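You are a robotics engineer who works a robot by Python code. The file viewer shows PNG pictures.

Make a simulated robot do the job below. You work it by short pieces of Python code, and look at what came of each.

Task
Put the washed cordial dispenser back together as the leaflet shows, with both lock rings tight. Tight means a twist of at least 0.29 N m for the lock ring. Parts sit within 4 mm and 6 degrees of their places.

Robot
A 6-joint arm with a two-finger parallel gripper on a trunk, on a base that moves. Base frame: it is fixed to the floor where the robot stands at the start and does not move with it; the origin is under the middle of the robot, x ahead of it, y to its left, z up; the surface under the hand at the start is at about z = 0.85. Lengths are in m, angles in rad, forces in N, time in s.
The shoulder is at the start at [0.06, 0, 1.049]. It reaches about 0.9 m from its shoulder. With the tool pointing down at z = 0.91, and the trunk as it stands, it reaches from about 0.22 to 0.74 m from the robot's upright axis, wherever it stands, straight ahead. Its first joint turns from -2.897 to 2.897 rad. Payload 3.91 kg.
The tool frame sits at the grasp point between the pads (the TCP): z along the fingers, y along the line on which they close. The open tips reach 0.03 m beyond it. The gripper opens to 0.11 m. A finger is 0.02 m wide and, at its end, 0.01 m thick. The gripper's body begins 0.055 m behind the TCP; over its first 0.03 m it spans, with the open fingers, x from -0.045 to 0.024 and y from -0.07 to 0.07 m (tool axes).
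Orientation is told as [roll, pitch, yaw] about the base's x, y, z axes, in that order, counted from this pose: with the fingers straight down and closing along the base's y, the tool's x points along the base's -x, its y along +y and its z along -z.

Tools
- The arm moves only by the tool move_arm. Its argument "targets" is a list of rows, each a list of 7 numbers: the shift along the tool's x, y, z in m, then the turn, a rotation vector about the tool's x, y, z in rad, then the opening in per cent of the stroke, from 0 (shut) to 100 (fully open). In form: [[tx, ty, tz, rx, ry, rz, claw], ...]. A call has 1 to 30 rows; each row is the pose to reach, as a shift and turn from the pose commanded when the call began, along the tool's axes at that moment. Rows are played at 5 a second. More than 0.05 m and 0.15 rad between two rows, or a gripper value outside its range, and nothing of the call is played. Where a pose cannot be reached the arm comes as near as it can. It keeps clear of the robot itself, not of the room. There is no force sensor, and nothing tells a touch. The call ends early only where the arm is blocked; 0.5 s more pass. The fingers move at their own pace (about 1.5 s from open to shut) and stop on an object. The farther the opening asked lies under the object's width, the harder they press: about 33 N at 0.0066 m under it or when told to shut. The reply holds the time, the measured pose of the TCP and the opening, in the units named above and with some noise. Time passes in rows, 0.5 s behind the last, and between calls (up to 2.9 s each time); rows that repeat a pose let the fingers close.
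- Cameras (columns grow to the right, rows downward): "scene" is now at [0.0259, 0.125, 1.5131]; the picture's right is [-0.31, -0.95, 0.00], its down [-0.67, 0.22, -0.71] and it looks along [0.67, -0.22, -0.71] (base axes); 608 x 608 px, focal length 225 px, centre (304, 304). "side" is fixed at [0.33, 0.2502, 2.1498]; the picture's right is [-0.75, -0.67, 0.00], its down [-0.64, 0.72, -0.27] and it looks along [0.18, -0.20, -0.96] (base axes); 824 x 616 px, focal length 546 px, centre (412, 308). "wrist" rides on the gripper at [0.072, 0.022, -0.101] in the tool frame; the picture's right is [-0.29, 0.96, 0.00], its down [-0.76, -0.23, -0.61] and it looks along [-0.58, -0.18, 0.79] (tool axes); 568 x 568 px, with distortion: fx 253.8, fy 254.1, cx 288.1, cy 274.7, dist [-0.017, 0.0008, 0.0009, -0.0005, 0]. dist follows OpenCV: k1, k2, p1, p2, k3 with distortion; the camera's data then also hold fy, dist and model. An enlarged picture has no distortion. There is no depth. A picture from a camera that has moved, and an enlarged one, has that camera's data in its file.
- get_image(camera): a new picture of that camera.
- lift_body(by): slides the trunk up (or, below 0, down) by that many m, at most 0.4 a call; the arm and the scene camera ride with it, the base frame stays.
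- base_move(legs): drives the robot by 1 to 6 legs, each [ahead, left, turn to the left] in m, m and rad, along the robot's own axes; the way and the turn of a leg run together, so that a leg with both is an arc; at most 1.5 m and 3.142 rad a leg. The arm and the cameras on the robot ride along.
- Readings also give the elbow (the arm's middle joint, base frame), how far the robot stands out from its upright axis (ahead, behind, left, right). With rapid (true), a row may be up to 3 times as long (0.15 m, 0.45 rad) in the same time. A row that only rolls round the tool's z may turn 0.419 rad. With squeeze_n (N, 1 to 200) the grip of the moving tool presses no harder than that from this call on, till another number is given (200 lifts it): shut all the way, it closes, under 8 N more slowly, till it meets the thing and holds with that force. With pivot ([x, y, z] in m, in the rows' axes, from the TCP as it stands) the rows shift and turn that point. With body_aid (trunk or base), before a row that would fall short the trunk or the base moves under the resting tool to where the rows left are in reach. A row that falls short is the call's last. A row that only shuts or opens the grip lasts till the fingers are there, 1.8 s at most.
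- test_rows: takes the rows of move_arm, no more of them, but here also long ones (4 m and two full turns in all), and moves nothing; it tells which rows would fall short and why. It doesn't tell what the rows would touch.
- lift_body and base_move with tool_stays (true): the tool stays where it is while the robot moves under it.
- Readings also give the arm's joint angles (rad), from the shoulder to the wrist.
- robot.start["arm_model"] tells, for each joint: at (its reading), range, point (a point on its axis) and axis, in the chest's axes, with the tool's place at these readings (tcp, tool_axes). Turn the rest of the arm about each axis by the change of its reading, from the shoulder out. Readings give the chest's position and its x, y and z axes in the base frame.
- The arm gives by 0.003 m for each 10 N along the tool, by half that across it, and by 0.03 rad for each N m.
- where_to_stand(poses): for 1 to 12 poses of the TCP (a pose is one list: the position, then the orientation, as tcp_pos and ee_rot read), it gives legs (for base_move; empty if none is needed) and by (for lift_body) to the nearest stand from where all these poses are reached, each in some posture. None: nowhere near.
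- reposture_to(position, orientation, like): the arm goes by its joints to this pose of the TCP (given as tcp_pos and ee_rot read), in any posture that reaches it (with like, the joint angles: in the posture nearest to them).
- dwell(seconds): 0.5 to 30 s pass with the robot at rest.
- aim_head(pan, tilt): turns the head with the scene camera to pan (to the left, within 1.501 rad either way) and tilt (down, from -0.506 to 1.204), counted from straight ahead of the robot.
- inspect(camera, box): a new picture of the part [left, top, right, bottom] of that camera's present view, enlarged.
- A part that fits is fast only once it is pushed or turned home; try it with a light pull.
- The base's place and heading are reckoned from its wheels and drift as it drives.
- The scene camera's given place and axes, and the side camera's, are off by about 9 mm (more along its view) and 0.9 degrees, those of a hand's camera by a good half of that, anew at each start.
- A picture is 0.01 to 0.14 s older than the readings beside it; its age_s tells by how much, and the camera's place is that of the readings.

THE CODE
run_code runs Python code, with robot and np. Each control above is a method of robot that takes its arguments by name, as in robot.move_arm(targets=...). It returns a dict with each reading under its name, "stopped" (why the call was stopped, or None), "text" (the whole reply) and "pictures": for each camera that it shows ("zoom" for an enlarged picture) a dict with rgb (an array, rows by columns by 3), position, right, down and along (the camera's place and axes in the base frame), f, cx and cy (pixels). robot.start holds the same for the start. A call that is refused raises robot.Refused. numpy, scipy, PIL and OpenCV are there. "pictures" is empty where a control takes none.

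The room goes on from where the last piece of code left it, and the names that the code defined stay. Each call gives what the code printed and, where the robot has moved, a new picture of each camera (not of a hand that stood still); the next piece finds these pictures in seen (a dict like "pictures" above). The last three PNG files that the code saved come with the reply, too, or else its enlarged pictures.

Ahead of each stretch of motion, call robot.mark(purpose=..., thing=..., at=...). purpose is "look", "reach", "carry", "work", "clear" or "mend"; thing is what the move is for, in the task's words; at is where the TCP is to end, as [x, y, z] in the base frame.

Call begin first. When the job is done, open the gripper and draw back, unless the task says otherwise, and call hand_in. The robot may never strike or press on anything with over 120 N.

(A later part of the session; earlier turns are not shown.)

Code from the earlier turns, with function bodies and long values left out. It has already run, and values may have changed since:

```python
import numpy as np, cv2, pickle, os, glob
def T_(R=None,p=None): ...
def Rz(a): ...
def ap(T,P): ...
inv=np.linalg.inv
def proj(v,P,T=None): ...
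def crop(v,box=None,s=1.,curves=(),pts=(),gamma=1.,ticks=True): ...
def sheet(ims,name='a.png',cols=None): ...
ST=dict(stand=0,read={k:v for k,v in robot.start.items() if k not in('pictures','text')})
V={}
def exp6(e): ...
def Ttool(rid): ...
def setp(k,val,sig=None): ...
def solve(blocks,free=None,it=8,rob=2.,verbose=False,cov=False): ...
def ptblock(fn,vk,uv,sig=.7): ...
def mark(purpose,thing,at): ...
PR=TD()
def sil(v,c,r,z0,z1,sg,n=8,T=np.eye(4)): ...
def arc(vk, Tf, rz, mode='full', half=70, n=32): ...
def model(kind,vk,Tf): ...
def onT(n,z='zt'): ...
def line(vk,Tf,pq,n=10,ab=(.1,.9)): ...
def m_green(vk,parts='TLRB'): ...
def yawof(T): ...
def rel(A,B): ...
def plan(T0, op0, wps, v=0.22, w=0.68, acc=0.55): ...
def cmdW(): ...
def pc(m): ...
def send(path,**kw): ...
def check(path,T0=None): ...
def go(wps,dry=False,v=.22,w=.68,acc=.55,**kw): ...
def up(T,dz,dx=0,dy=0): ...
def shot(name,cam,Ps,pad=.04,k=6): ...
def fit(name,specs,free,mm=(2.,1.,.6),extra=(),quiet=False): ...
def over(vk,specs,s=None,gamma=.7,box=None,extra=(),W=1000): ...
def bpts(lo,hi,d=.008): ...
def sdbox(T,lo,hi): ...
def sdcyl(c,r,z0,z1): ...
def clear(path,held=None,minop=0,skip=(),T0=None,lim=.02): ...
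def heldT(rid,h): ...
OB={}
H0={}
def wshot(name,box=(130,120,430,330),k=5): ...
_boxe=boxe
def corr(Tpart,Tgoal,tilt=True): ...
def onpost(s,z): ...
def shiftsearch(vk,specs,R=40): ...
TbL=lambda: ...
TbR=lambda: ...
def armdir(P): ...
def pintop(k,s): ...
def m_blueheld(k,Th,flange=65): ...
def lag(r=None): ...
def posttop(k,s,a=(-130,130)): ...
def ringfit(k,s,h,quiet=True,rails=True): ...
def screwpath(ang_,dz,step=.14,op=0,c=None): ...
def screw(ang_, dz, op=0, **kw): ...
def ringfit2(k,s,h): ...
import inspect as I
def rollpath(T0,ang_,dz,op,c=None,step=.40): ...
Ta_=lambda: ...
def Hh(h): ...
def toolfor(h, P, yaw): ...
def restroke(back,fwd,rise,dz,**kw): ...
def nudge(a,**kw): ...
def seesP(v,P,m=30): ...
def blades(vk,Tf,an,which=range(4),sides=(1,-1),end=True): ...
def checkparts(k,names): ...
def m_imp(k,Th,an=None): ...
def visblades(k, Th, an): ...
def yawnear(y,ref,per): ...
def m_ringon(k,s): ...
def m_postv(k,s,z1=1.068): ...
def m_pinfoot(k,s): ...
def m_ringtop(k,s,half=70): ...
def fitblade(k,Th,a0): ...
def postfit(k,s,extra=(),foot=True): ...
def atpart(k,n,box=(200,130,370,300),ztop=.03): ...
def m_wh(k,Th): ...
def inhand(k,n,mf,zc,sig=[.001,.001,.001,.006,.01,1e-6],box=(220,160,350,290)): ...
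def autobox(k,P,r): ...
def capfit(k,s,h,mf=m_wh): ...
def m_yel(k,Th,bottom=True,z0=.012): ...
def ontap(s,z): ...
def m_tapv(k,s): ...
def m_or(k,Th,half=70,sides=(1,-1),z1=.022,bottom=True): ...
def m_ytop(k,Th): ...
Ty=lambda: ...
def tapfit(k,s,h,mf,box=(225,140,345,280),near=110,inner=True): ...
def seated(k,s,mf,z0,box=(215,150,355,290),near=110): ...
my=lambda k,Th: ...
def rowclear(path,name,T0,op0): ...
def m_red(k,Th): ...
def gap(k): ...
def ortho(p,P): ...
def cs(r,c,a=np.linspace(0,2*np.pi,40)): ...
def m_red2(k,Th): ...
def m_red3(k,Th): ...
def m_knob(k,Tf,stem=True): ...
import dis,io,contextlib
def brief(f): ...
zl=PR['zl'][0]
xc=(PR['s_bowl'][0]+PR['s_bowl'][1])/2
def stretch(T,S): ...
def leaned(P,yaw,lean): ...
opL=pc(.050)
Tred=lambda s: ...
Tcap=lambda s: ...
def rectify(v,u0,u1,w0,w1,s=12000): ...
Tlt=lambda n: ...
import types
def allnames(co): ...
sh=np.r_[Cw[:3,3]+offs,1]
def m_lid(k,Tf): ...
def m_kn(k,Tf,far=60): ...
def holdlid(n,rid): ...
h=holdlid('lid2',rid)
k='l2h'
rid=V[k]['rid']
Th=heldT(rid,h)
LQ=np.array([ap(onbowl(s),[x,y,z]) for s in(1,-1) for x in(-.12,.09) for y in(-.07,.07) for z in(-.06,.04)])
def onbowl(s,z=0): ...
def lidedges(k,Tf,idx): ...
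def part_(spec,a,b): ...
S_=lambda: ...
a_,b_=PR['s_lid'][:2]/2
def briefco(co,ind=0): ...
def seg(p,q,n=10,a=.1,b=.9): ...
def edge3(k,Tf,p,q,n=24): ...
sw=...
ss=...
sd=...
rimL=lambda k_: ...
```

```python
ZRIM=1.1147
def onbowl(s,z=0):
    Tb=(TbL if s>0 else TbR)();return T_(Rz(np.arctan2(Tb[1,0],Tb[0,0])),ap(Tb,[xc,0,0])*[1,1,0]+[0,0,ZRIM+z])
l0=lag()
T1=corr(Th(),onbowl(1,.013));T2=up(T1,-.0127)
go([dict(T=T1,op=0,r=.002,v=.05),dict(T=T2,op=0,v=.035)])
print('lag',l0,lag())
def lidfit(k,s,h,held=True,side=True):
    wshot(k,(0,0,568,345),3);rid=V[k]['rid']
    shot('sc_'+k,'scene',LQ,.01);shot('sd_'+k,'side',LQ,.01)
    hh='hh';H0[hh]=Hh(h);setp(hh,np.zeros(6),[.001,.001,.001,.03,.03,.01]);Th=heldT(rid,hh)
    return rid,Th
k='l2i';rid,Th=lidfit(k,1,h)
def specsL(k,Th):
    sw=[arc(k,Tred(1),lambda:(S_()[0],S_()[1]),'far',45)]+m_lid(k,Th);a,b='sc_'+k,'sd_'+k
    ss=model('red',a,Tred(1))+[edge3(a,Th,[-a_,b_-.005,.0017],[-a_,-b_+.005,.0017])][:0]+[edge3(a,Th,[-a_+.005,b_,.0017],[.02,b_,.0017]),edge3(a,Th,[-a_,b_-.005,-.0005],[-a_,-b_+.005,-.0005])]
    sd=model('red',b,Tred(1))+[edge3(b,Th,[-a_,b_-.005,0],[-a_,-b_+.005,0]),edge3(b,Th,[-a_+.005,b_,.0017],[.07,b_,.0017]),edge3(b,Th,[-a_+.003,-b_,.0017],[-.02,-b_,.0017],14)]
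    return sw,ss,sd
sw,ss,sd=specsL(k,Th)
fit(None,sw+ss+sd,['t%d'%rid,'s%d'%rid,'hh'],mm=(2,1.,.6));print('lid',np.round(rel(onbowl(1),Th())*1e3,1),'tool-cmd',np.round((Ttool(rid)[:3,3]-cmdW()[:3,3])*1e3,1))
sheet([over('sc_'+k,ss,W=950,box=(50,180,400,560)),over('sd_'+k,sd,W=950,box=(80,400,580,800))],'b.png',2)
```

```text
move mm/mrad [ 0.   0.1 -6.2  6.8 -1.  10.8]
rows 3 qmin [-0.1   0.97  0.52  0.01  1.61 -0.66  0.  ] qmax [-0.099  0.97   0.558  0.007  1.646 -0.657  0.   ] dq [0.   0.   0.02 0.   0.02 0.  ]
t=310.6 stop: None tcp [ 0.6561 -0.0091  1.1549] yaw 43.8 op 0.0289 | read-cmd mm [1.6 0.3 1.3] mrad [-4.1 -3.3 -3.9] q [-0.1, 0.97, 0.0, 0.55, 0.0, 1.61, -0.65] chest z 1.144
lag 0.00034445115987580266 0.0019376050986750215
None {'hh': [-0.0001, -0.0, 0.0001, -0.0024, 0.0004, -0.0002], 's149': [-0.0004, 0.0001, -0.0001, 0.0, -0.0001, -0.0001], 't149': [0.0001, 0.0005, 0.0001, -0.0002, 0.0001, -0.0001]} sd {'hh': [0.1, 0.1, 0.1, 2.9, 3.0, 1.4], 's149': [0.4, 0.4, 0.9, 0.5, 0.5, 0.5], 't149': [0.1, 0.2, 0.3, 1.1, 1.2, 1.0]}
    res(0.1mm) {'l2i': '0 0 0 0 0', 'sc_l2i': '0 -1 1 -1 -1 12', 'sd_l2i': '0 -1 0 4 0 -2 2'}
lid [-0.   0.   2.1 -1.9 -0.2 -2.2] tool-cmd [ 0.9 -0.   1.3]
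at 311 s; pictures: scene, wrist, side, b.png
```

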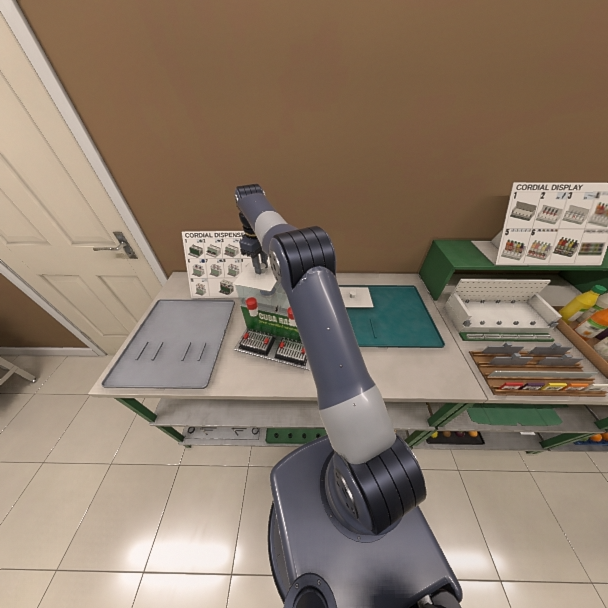

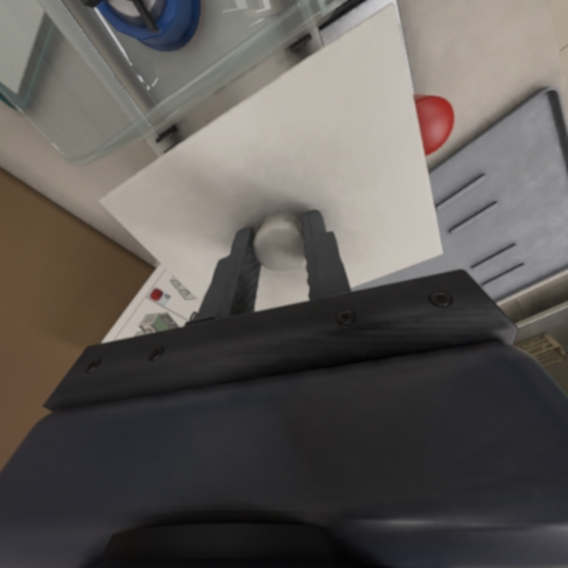

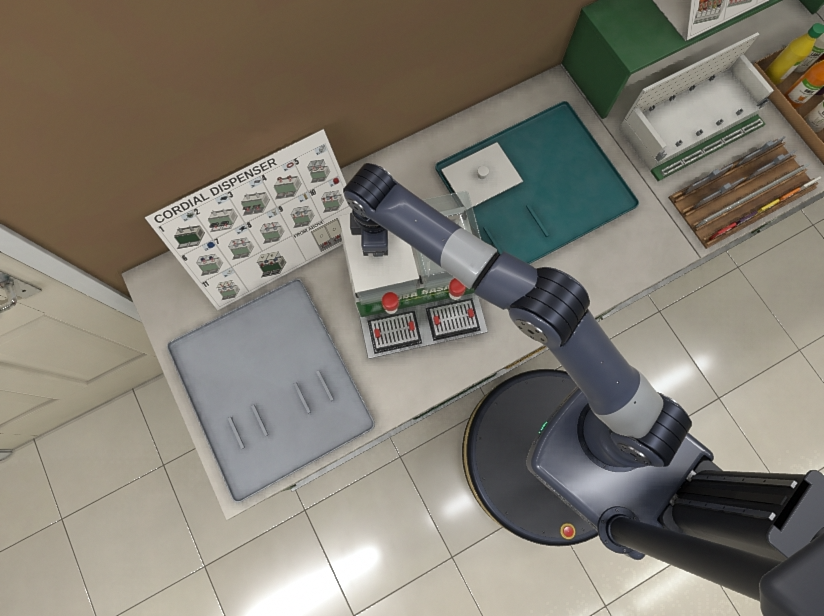

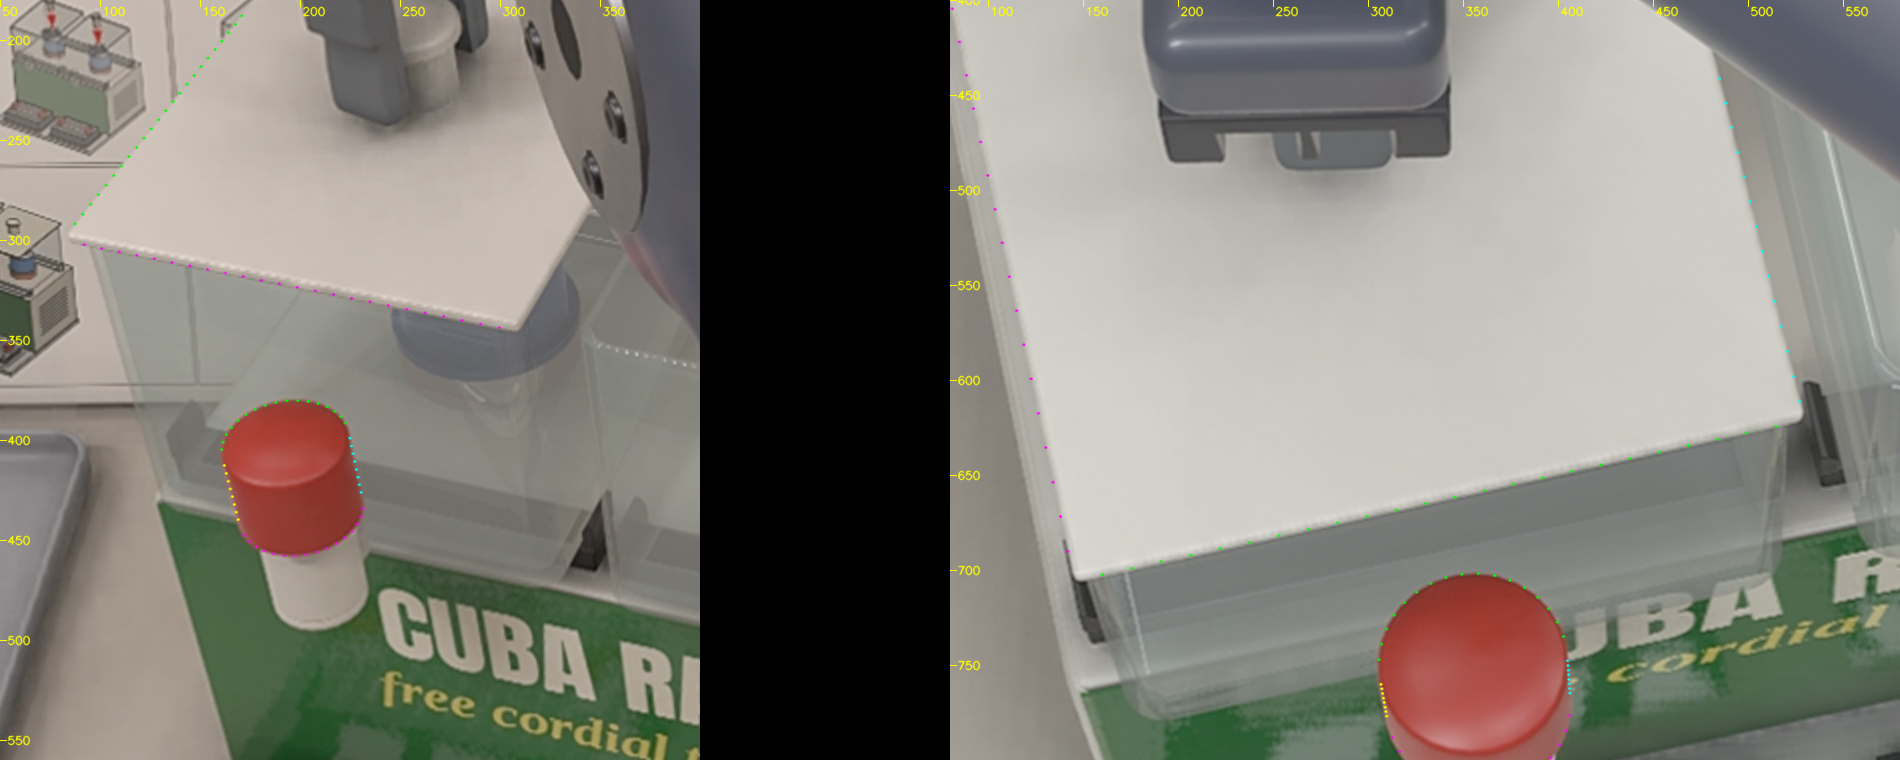

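```python
mark('work','lid (left bowl)',cmdW()[:3,3])
send([(up(cmdW(),-.003),0)])
print('lag',lag())
k='l2j';rid,Th=lidfit(k,1,h);sw,ss,sd=specsL(k,Th)
fit(None,sw+ss+sd,['t%d'%rid,'s%d'%rid,'hh'],mm=(2,1.,.6));print('lid',np.round(rel(onbowl(1),Th())*1e3,1),'tool-cmd',np.round((Ttool(rid)[:3,3]-cmdW()[:3,3])*1e3,1))
sheet([crop(V['sc_l2i'],(70,270,350,370),3.3),crop(V['sc_l2j'],(70,270,350,370),3.3)],'b.png',1)
```

```text
t=311.1 stop: None tcp [ 0.6562 -0.0091  1.1548] yaw 43.8 op 0.0289 | read-cmd mm [1.7 0.3 4.2] mrad [-4.2 -4.7 -3.9] q [-0.1, 0.97, 0.0, 0.55, 0.0, 1.61, -0.65] chest z 1.144
lag 0.00459080811577528
None {'hh': [-0.0001, -0.0001, 0.0001, -0.0039, 0.0012, -0.0002], 's150': [-0.0004, -0.0, -0.0002, 0.0, -0.0001, -0.0001], 't150': [0.0003, 0.0006, -0.0, -0.0003, 0.0, 0.0001]} sd {'hh': [0.1, 0.1, 0.1, 2.9, 3.0, 1.4], 's150': [0.4, 0.4, 0.9, 0.5, 0.5, 0.5], 't150': [0.1, 0.2, 0.3, 1.1, 1.2, 1.0]}
    res(0.1mm) {'l2j': '0 0 0 0 0', 'sc_l2j': '0 -1 1 -1 -1 12', 'sd_l2j': '0 -1 0 4 -1 -2 1'}
lid [-0.  -0.1  2.  -2.9  0.2 -2.4] tool-cmd [ 0.8 -0.1  4.3]
at 311 s; pictures: scene, wrist, side, b.png
```

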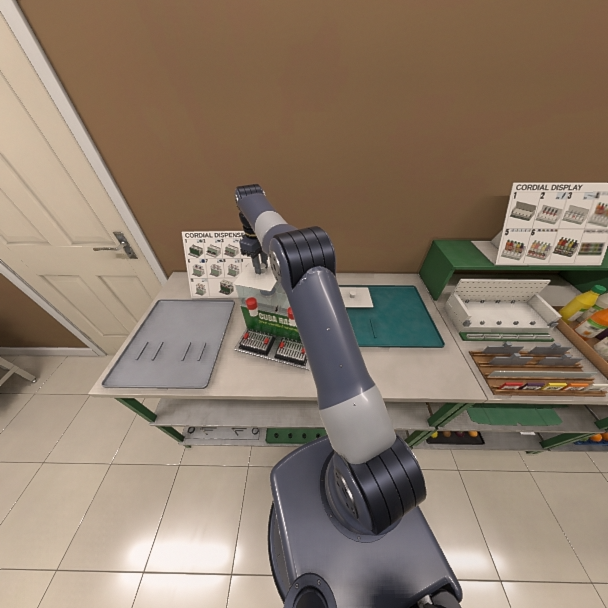

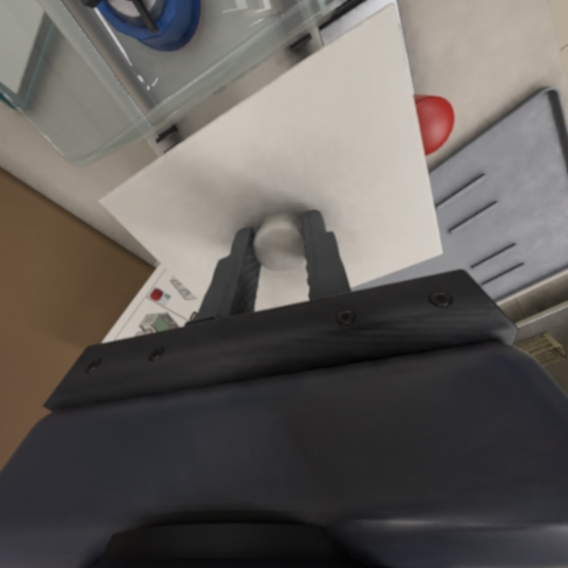

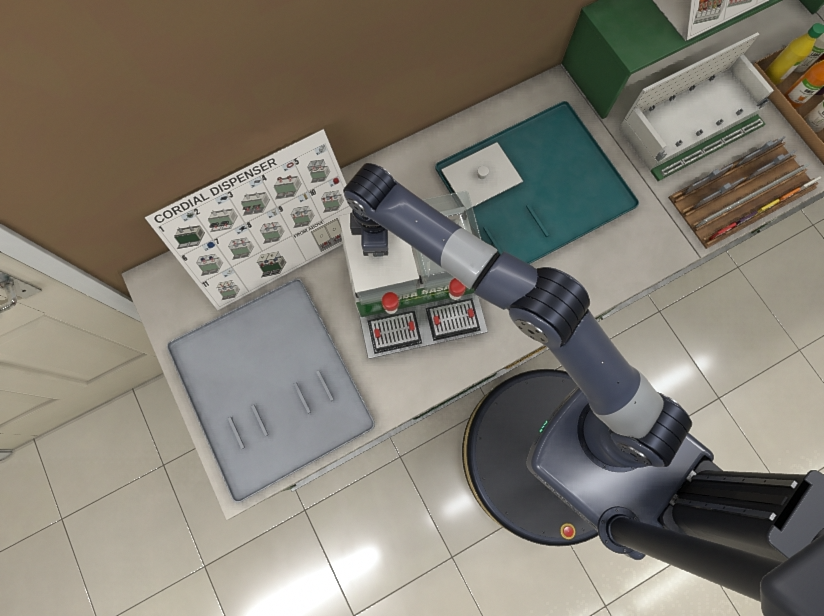

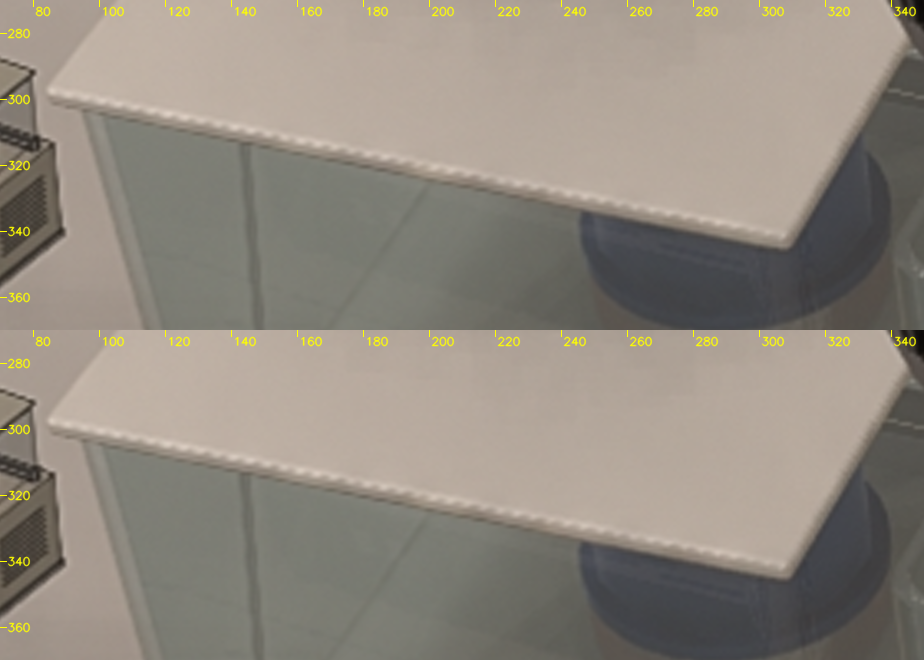

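```python
ZRIM=1.1167
OB['lidL']=sdbox(onbowl(1),[-.0857,-.0658,-.002],[.0857,.0658,.002]) if len(I.signature(sdbox).parameters)==3 else None
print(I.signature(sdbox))
OB['knobL']=sdcyl(onbowl(1)[:3,3],.0145,1.118,1.1425)
Tc=up(cmdW(),.004)
Ph=np.r_[PR['lid1'][:2],zl+.0225]+[-.0013,0,0];y1=armdir(Ph)
G1=leaned(Ph,y1,-np.radians(11))@T_(p=[0,0,-.0155]);print(np.degrees(y1),stretch(G1,sh[:3]))
wps=[dict(T=up(Tc,.035),op=opL,r=.015),dict(T=leaned([.575,-.30,1.165],np.radians(-8),-np.radians(4)),op=opL,r=.06),dict(T=up(G1,.07),op=opL,r=.05),dict(T=G1,op=opL,v=.15)]
path=plan(Tc,opL,wps);print(check(path));d=clear(path,None,0,skip=('lid1',),lim=.05,T0=Tc)
print(np.round([np.r_[p[0][:3,3],np.degrees(yawof(p[0])),stretch(p[0],sh[:3])] for p in path],3))
```

```text
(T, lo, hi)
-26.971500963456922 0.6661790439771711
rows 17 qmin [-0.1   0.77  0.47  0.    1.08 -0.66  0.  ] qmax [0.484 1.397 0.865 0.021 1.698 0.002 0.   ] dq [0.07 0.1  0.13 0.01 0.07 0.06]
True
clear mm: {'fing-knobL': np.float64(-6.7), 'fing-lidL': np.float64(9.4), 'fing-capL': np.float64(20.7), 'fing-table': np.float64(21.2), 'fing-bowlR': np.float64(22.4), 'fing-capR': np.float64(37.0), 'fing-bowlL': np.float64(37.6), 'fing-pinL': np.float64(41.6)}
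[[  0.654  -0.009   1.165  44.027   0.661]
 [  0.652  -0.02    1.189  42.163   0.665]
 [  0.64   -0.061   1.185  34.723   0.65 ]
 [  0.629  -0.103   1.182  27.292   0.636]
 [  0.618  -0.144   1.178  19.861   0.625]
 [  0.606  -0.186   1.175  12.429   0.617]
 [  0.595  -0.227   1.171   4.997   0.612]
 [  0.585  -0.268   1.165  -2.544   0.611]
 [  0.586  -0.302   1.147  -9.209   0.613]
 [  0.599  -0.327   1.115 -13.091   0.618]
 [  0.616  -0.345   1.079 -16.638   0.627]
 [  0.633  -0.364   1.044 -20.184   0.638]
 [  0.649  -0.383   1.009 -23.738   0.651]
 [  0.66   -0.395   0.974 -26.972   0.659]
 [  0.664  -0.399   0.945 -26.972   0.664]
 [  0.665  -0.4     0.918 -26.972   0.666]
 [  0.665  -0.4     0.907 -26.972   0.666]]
at 311 s; pictures: none, as the robot has not moved
```

```python
mark('clear','lid (left bowl)',up(Tc,.035)[:3,3])
send([(Tc,0),(Tc,opL)],squeeze_n=200)
wps[0]=dict(T=up(Tc,.038),op=opL,r=.012)
path=plan(Tc,opL,wps);d=clear(path,None,0,skip=('lid1',),lim=.03);assert d>.005
mark('reach','second lid',G1[:3,3])
go(wps)
k='l1a';wshot(k,(20,0,560,345),3);rid=V[k]['rid']
sp=m_lid(k,onT('lid1','zl'))+m_kn(k,onT('lid1','zl'))
d=shiftsearch(k,sp,20);print(d);c=np.r_[PR['lid1'][:2],zl];solve([ptblock(lambda:c,k,proj(V[k],c)+d,1.5)],['t%d'%rid])
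fit(None,sp,['t%d'%rid],mm=(2,1,.6))
pk=ap(inv(Ttool(rid))@onT('lid1','zl')(),[0,0,.0225])
print('knob head in tool',np.round(pk*1e3,1),'tool-cmd',np.round((Ttool(rid)[:3,3]-cmdW()[:3,3])*1e3,1))
sheet([over(k,sp,W=1400)],'a.png',1)
```

```text
t=312.0 stop: None tcp [ 0.656  -0.0091  1.1549] yaw 43.7 op 0.0497 | read-cmd mm [1.5 0.3 0.3] mrad [-4.9 -4.  -4.9] q [-0.1, 0.97, 0.0, 0.55, 0.0, 1.62, -0.65] chest z 1.144
clear mm: {'fing-lidL': np.float64(9.4), 'fing-knobL': np.float64(9.8), 'fing-capL': np.float64(20.7), 'fing-table': np.float64(21.2), 'fing-bowlR': np.float64(22.0)}
rows 17 qmin [-0.1   0.77  0.47  0.    1.08 -0.66  0.  ] qmax [0.484 1.395 0.866 0.021 1.712 0.002 0.   ] dq [0.07 0.11 0.13 0.01 0.07 0.06]
t=316.5 stop: None tcp [ 0.6676 -0.4014  0.9088] yaw -26.8 op 0.0497 | read-cmd mm [ 2.8 -1.5  1.7] mrad [-4.7 -8.9  2.3] q [0.48, 1.4, 0.0, 0.47, 0.0, 1.08, -0.0] chest z 1.143
[-4. 15.]
None {'t152': [0.0013, 0.0005, -0.0003, -0.0003, 0.0008, 0.0001]} sd {'t152': [0.1, 0.1, 0.1, 1.0, 1.0, 0.9]}
    res(0.1mm) {'l1a': '0 -1 1 0 0 0'}
knob head in tool [ 1.1  0.  17.1] tool-cmd [ 1.8 -0.3  1.7]
at 317 s; pictures: scene, wrist, side, a.png
```

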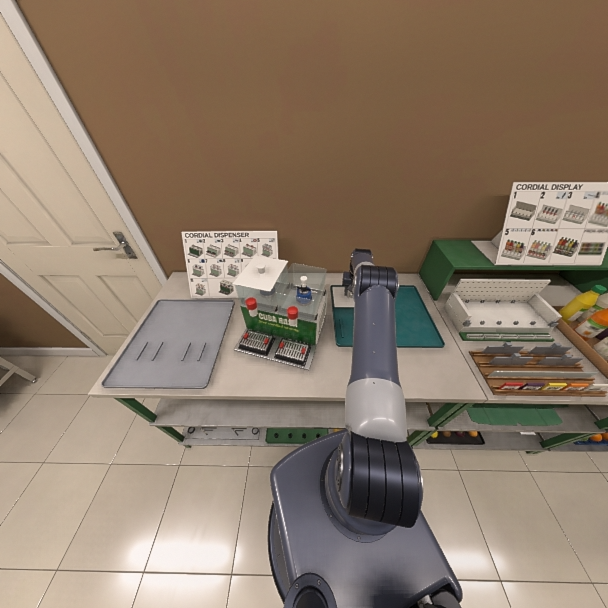

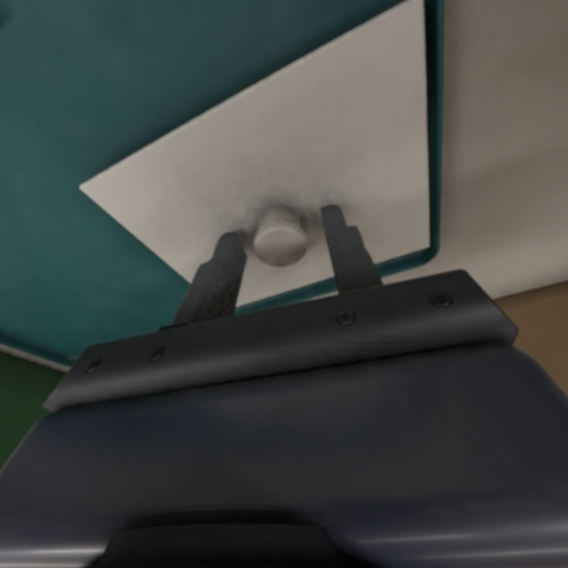

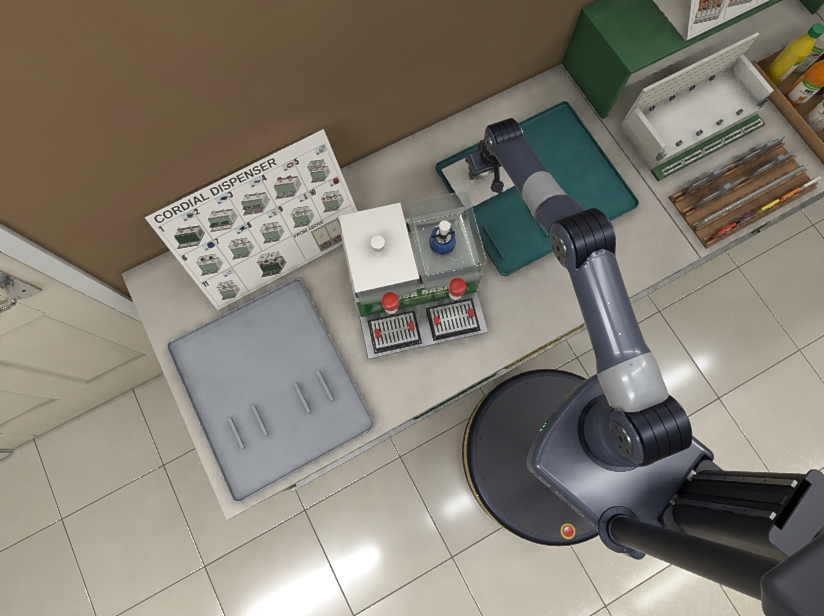

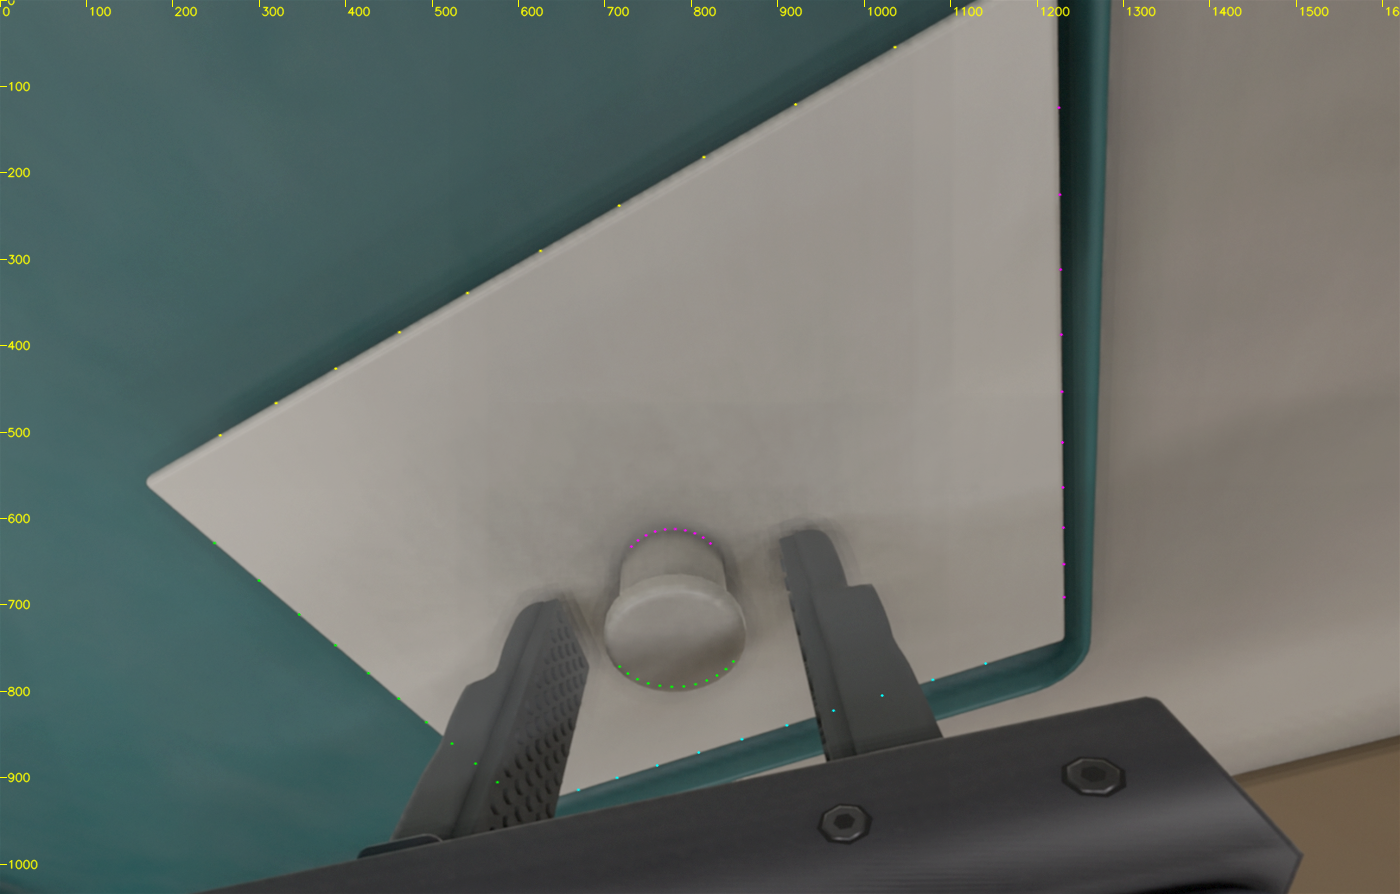

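```python
G=cmdW()@T_(p=[.0008,0,.0008])
send([(G,pc(.04)),(G,0)],squeeze_n=32)
k='l1g';wshot(k,(20,0,560,345),3);rid=V[k]['rid']
sp=m_lid(k,onT('lid1','zl'))
d=shiftsearch(k,sp,20);print(d);c=np.r_[PR['lid1'][:2],zl];solve([ptblock(lambda:c,k,proj(V[k],c)+d,1.5)],['t%d'%rid])
fit(None,sp,['t%d'%rid],mm=(2,1,.6))
h=holdlid('lid1',rid);print(np.round(ap(Hh(h),[0,0,.0225])*1e3,1),ST['read']['opening'])
shot('sc_L','scene',LQ,.01);shot('sd_L','side',LQ,.01)
setp('eL',np.zeros(6),[.003,.003,.003,.03,.03,.03]);TLid=lambda:onbowl(1)@exp6(PR['eL'])
s2=m_lid('sd_L',TLid)+m_kn('sd_L',TLid)+m_kn('sc_L',TLid)+[edge3('sc_L',TLid,[-a_+.005,b_,.0017],[a_-.005,b_,.0017]),edge3('sc_L',TLid,[a_,b_-.005,.0017],[a_,-b_+.005,.0017])]
fit(None,s2+model('red','sc_L',Tred(1))+model('red','sc_L',Tred(-1))+model('wh','sc_L',Tcap(-1)),['eL','s%d'%rid],mm=(1.5,.8,.6))
lidP=ap(Hh(h),np.vstack([bpts([-.0857,-.0658,-.002],[.0857,.0658,.002]),bpts([-.081,-.061,-.012],[.081,.061,0])]))
Tc=cmdW()
Hv=T_(p=[-.001,0,0])@onbowl(-1,.016)@inv(Hh(h))
M=Rz(np.radians(45));Tm=T_(M@Tc[:3,:3],[.53,-.325,1.195])
wps=[dict(T=up(Tc,.045),op=0,r=.02),dict(T=Tm,op=0,r=.045),dict(T=up(Hv,1.193-Hv[2,3]),op=0,r=.015),dict(T=Hv,op=0,v=.1)]
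path=plan(Tc,0,wps);print(check(path));d=clear(path,lidP,.029,skip=('table',),lim=.04)
print(np.round([np.r_[p[0][:3,3],np.degrees(yawof(p[0])),1e3*np.hypot(*(p[0]@Hh(h))[:2,2])] for p in path],3))
sheet([over('sc_L',[x for x in s2 if x[0]=='sc_L'],W=900),over('sd_L',[x for x in s2 if x[0]=='sd_L'],W=900)],'b.png',2)
```

```text
t=317.2 stop: None tcp [ 0.6667 -0.4008  0.9079] yaw -26.9 op 0.0286 | read-cmd mm [ 2.5 -1.2  1.8] mrad [-5.5 -6.2  1.9] q [0.48, 1.4, 0.0, 0.47, 0.0, 1.08, -0.0] chest z 1.142
[-5.  0.]
None {'t153': [-0.0004, 0.0008, 0.0001, -0.0003, -0.0001, -0.0005]} sd {'t153': [0.1, 0.1, 0.1, 1.2, 1.1, 1.0]}
    res(0.1mm) {'l1g': '0 0 _ 0'}
[ 1.9 -0.4 15.9] 0.0286
None {'eL': [-0.0002, -0.0001, 0.0004, -0.0078, 0.0047, 0.0009], 's153': [-0.0003, 0.0001, 0.0, -0.0001, -0.0002, 0.0002]} sd {'eL': [0.1, 0.1, 0.2, 3.3, 1.9, 1.8], 's153': [0.3, 0.4, 0.5, 0.5, 0.5, 0.4]}
    res(0.1mm) {'sd_L': '1 1 -2 2 -1 0', 'sc_L': '-3 0 -2 0 1 -2 0 0 -1 0 0 0 0 0 2 3 -3'}
rows 15 qmin [ 0.17  0.58  0.49  0.    1.09 -1.02  0.  ] qmax [ 0.519  1.373  1.127  0.171  1.349 -0.001  0.   ] dq [0.08 0.12 0.14 0.03 0.07 0.13]
True
clear mm: {'held-bowlR': np.float64(5.4), 'held-capR': np.float64(13.3), 'held-lidL': np.float64(18.1), 'held-bowlL': np.float64(20.6), 'fing-capR': np.float64(32.4), 'held-pinR': np.float64(34.2)}
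[[  0.664  -0.4     0.916 -26.972   7.576]
 [  0.663  -0.399   0.947 -26.972   7.576]
 [  0.646  -0.389   0.985 -20.777   7.576]
 [  0.626  -0.378   1.021 -14.132   7.576]
 [  0.606  -0.367   1.057  -7.487   7.576]
 [  0.586  -0.356   1.093  -0.841   7.576]
 [  0.566  -0.345   1.129   5.804   7.576]
 [  0.547  -0.334   1.165  12.511   7.576]
 [  0.536  -0.308   1.19   20.033   7.056]
 [  0.542  -0.266   1.194  26.788   5.305]
 [  0.55   -0.225   1.194  33.009   3.691]
 [  0.559  -0.183   1.194  39.231   2.078]
 [  0.567  -0.145   1.193  44.942   0.597]
 [  0.57   -0.129   1.181  47.243   0.   ]
 [  0.57   -0.129   1.171  47.243   0.   ]]
at 317 s; pictures: scene, wrist, side, b.png
```

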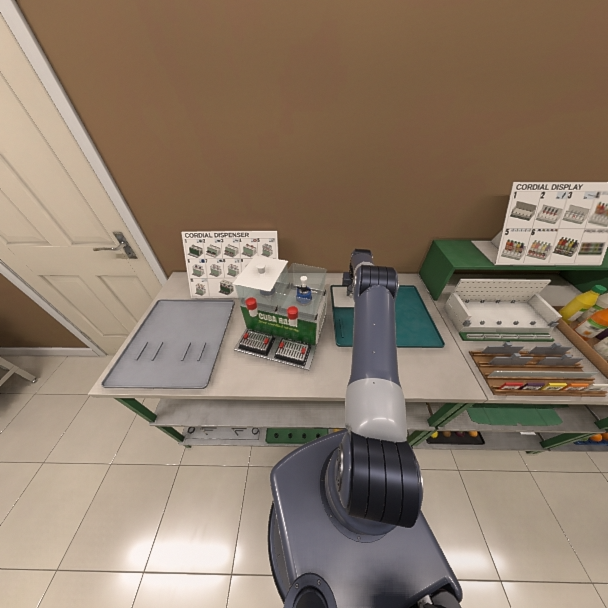

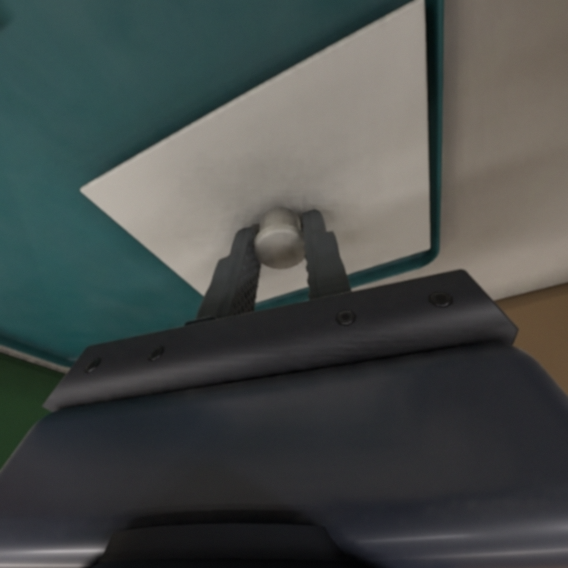

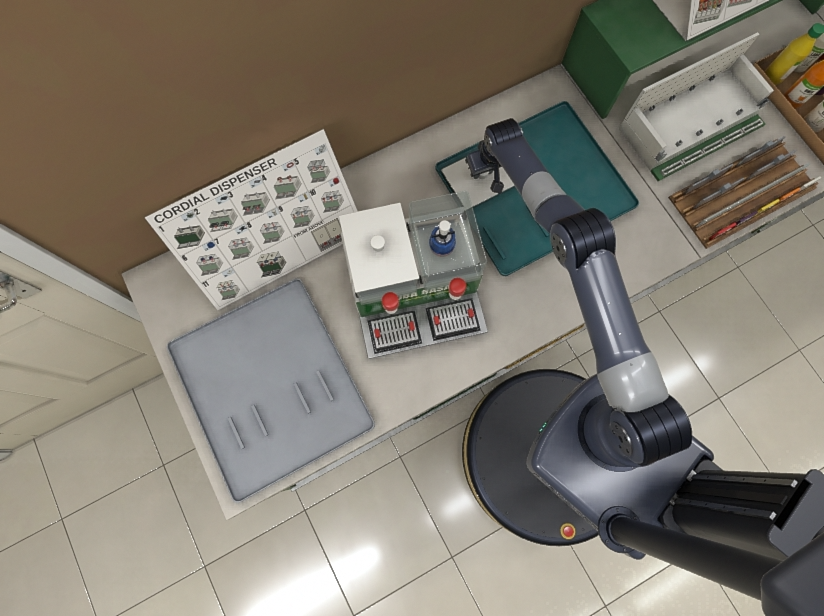

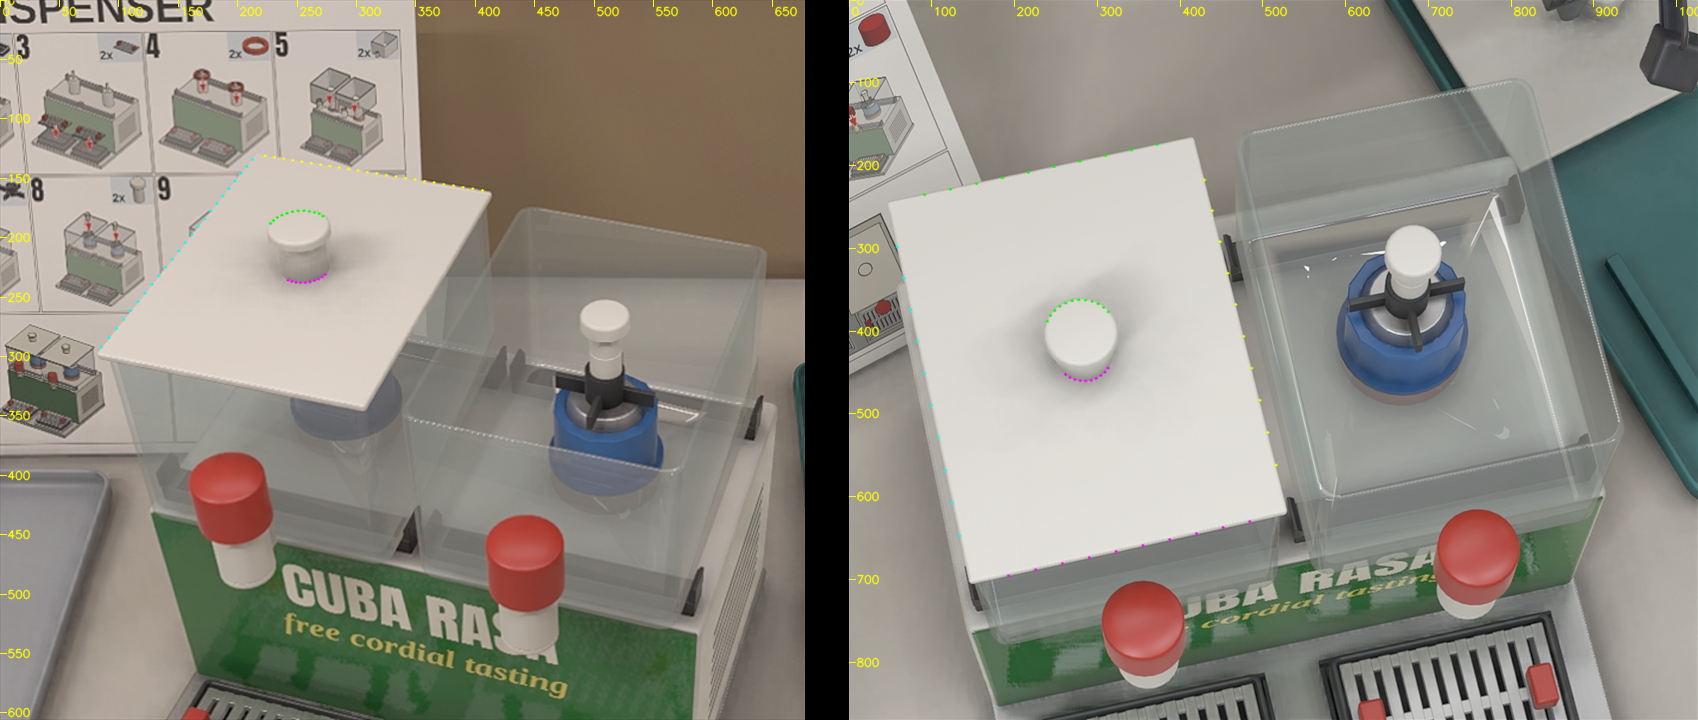

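```python
mark('carry','lid (right bowl)',up(Hv,-.016)[:3,3])
go(wps)
k='l1h';rid,Th=lidfit(k,-1,h)
print(shiftsearch(k,m_lid(k,Th),15))
sheet([over(k,m_lid(k,Th)+model('red',k,Tred(-1))+model('red',k,Tred(1))+m_lid(k,TLid),W=1500)],'a.png',1)
sheet([over('sc_'+k,m_lid('sc_'+k,Th),W=900),over('sd_'+k,m_lid('sd_'+k,Th),W=900)],'b.png',2)
```

```text
rows 15 qmin [ 0.17  0.58  0.49  0.    1.09 -1.02  0.  ] qmax [ 0.519  1.373  1.127  0.171  1.349 -0.001  0.   ] dq [0.08 0.12 0.14 0.03 0.07 0.13]
t=321.1 stop: None tcp [ 0.5716 -0.1283  1.1719] yaw 47.0 op 0.0286 | read-cmd mm [1.9 0.9 0.7] mrad [-5.1 -0.2 -4.8] q [0.16, 0.61, 0.0, 1.12, 0.17, 1.29, -1.01] chest z 1.143
[0. 0.]
at 321 s; pictures: scene, wrist, side, a.png, b.png
```

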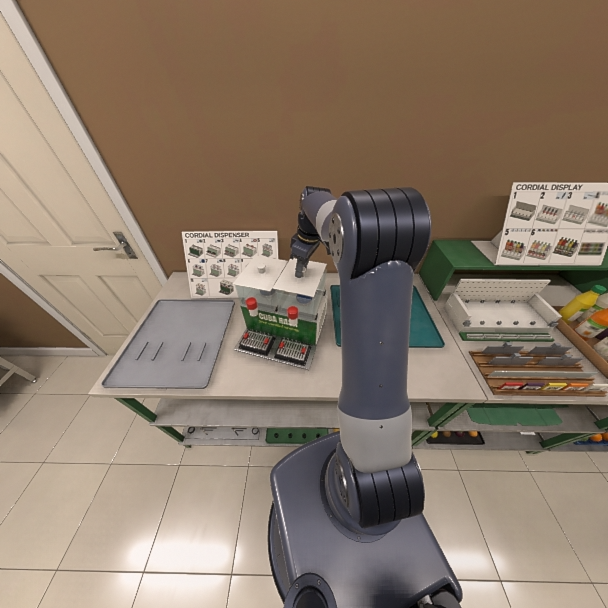

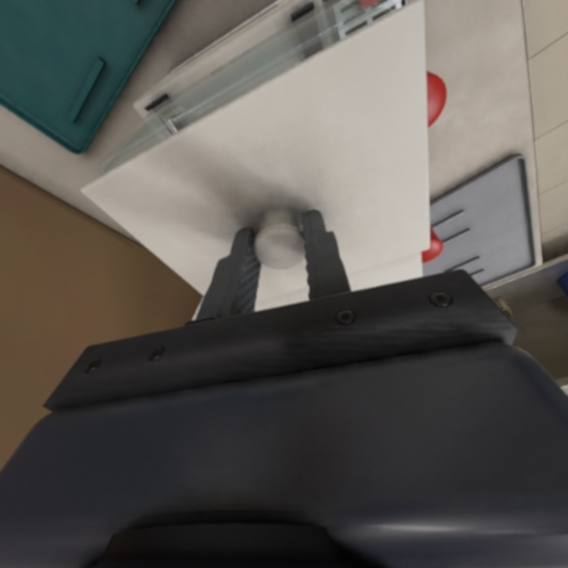

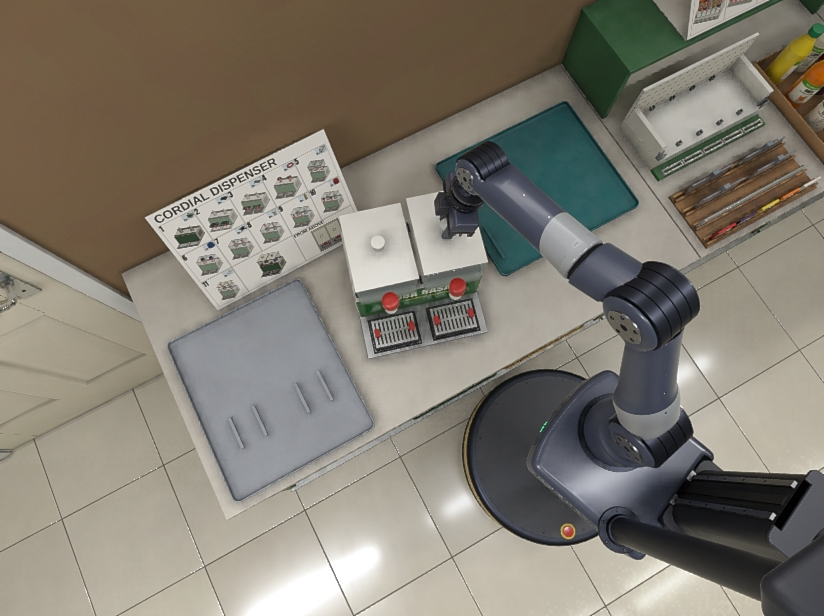

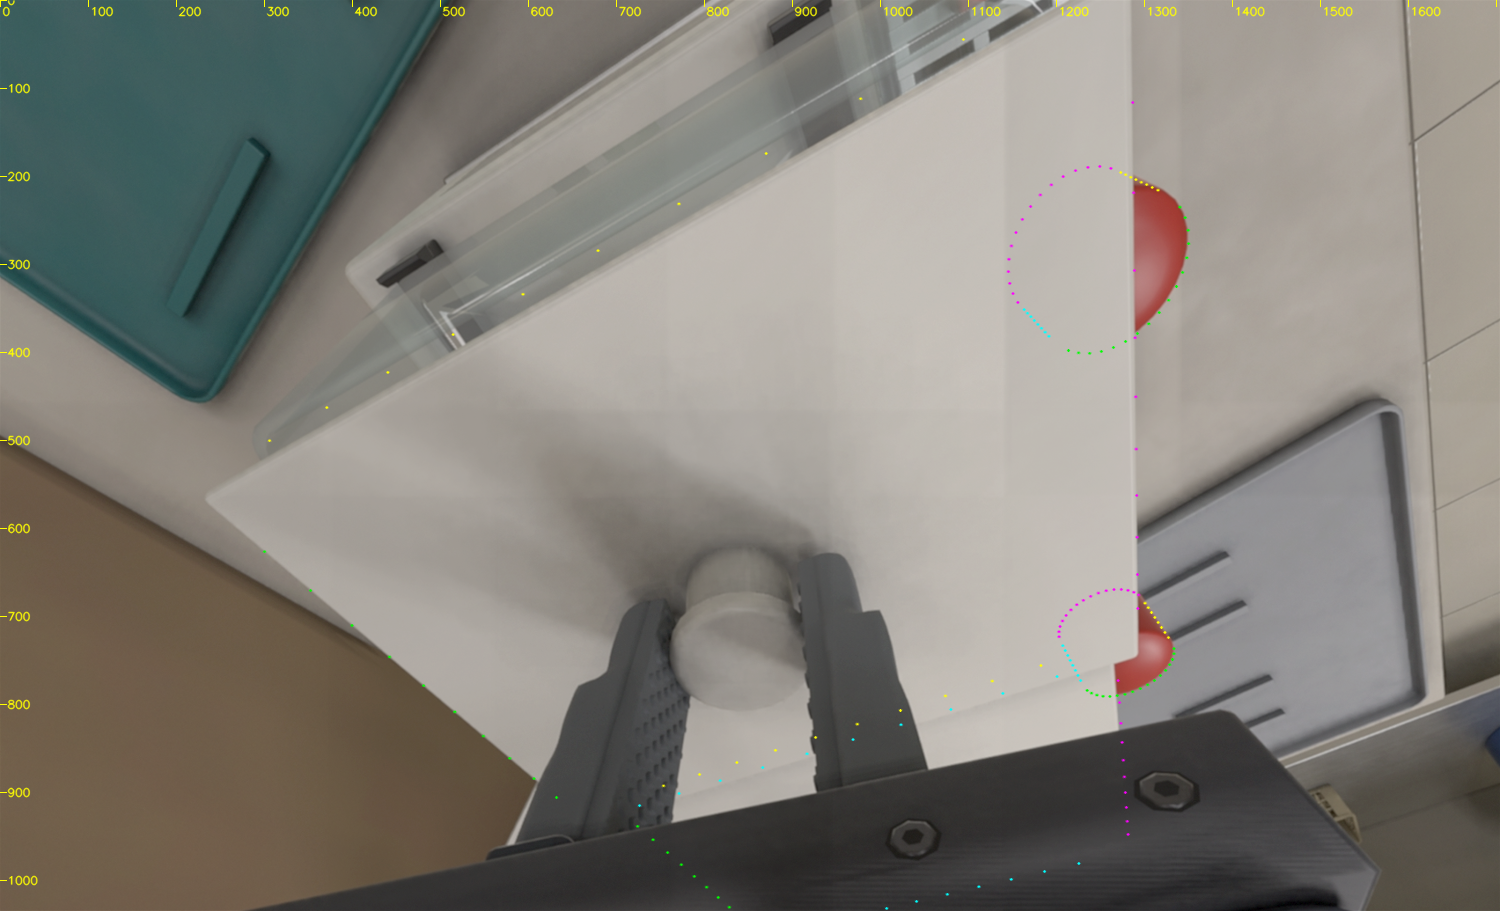

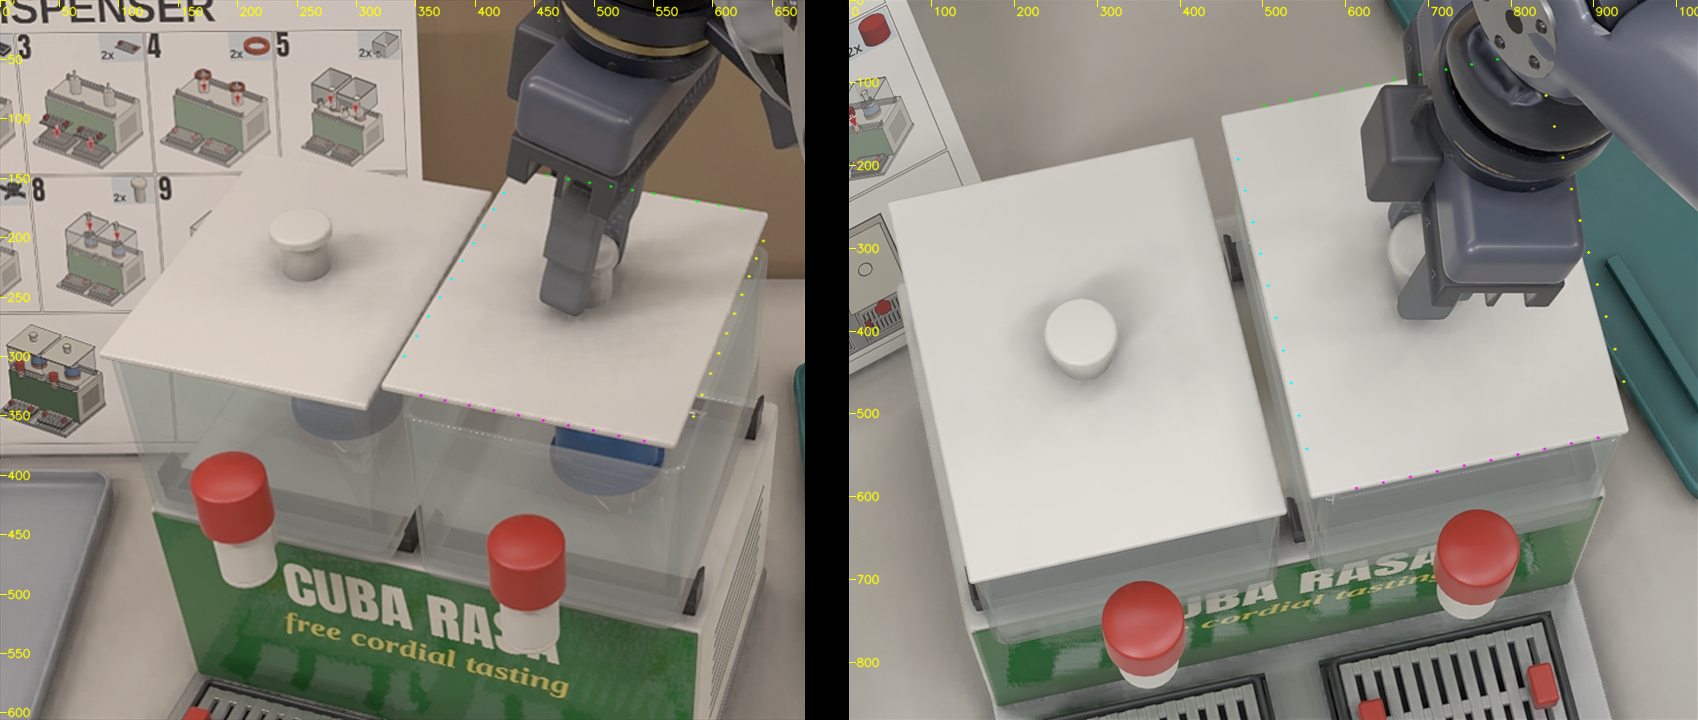

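```python
a,b='sc_'+k,'sd_'+k
setp('hh',np.zeros(6),[.005,.005,.005,.06,.06,.03])
cn=lambda x,y,z=.001:(lambda:ap(Th(),[x,y,z]))
sc_=900/ max(V[a]['rgb'].shape[:2]);print(V[a]['rgb'].shape,V[b]['rgb'].shape,V[k]['rgb'].shape)
s1=1500/1704
pts=[ptblock(cn(a_,-b_),k,np.array([206,497])/s1,3),ptblock(cn(-a_,b_),k,np.array([1138,657])/s1,3)]
f1=100/118.8;f2=100/82.7
pts+=[ptblock(cn(-a_,b_),a,np.array([383,386])*f1,1.5),ptblock(cn(-a_,-b_),a,np.array([675,445])*f1,1.5),ptblock(cn(a_,-b_),a,np.array([767,213])*f1,1.5)]
pts+=[ptblock(cn(a_,b_),b,np.array([1222-849,116])*f2,2),ptblock(cn(-a_,b_),b,np.array([1313-849,497])*f2,2),ptblock(cn(-a_,-b_),b,np.array([1628-849,431])*f2,2)]
solve(pts,['hh']);print(np.round(PR['hh']*1e3,1))
def specsR(k,Th):
    a,b='sc_'+k,'sd_'+k
    sw=[arc(k,Tred(-1),lambda:(S_()[0],S_()[1]),'far',35),arc(k,Tred(1),lambda:(S_()[0],S_()[1]),'far',35)]+lidedges(k,Th,[0,1,3])+m_kn(k,Th,35)
    ss=model('red',a,Tred(1))+model('red',a,Tred(-1))+[edge3(a,Th,[-a_,b_-.005,-.0015],[-a_,-b_+.005,-.0015]),edge3(a,Th,[a_,-.01,.0017],[a_,-b_+.003,.0017]),edge3(a,Th,[-a_+.003,b_,.0017],[.05,b_,.0017])]
    sd=[edge3(b,Th,[-a_,b_-.005,0],[-a_,-b_+.005,0]),edge3(b,Th,[-a_+.005,b_,.0005],[.08,b_,.0005]),edge3(b,Th,[-a_+.003,-b_,.0017],[-.0,-b_,.0017],14),edge3(b,Th,[a_,b_-.003,.0017],[a_,.02,.0017],14)]
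    return sw,ss,sd
sw,ss,sd=specsR(k,Th)
fit(None,sw+ss+sd,['t%d'%rid,'s%d'%rid,'hh'],mm=(1.5,1.,.6));print('lid',np.round(rel(onbowl(-1),Th())*1e3,1),'tool-cmd',np.round((Ttool(rid)[:3,3]-cmdW()[:3,3])*1e3,1),'head in tool',np.round(ap(Hh('hh'),[0,0,.0225])*1e3,1))
sheet([over(k,sw+m_lid(k,Th),W=1500)],'a.png',1)
sheet([over(a,ss,W=900),over(b,sd,W=900)],'b.png',2)
```

```text
(606, 678, 3) (870, 1026, 3) (1035, 1704, 3)
[-0.2  2.5  0.  -1.   1.   0.4]
None {'hh': [0.0002, 0.0028, 0.0001, -0.0038, 0.0034, 0.0003], 's154': [-0.0004, 0.0001, 0.0001, -0.0001, -0.0002, 0.0001], 't154': [-0.0001, 0.0008, 0.0001, 0.0006, -0.0007, 0.0003]} sd {'hh': [0.1, 0.1, 0.1, 2.7, 1.7, 1.2], 's154': [0.3, 0.3, 0.5, 0.5, 0.5, 0.5], 't154': [0.1, 0.2, 0.2, 1.0, 0.9, 1.0]}
    res(0.1mm) {'l1h': '-1 1 1 -1 -1 -5 1', 'sc_l1h': '1 -2 0 -1 -1 0 1 0 2 2 -2', 'sd_l1h': '-1 0 1 -1'}
lid [-1.   3.5 16.4 -5.4 -0.2 -3.9] tool-cmd [0.3 1.4 0.3] head in tool [-1.  -0.3 16.4]
at 321 s; pictures: a.png, b.png
```

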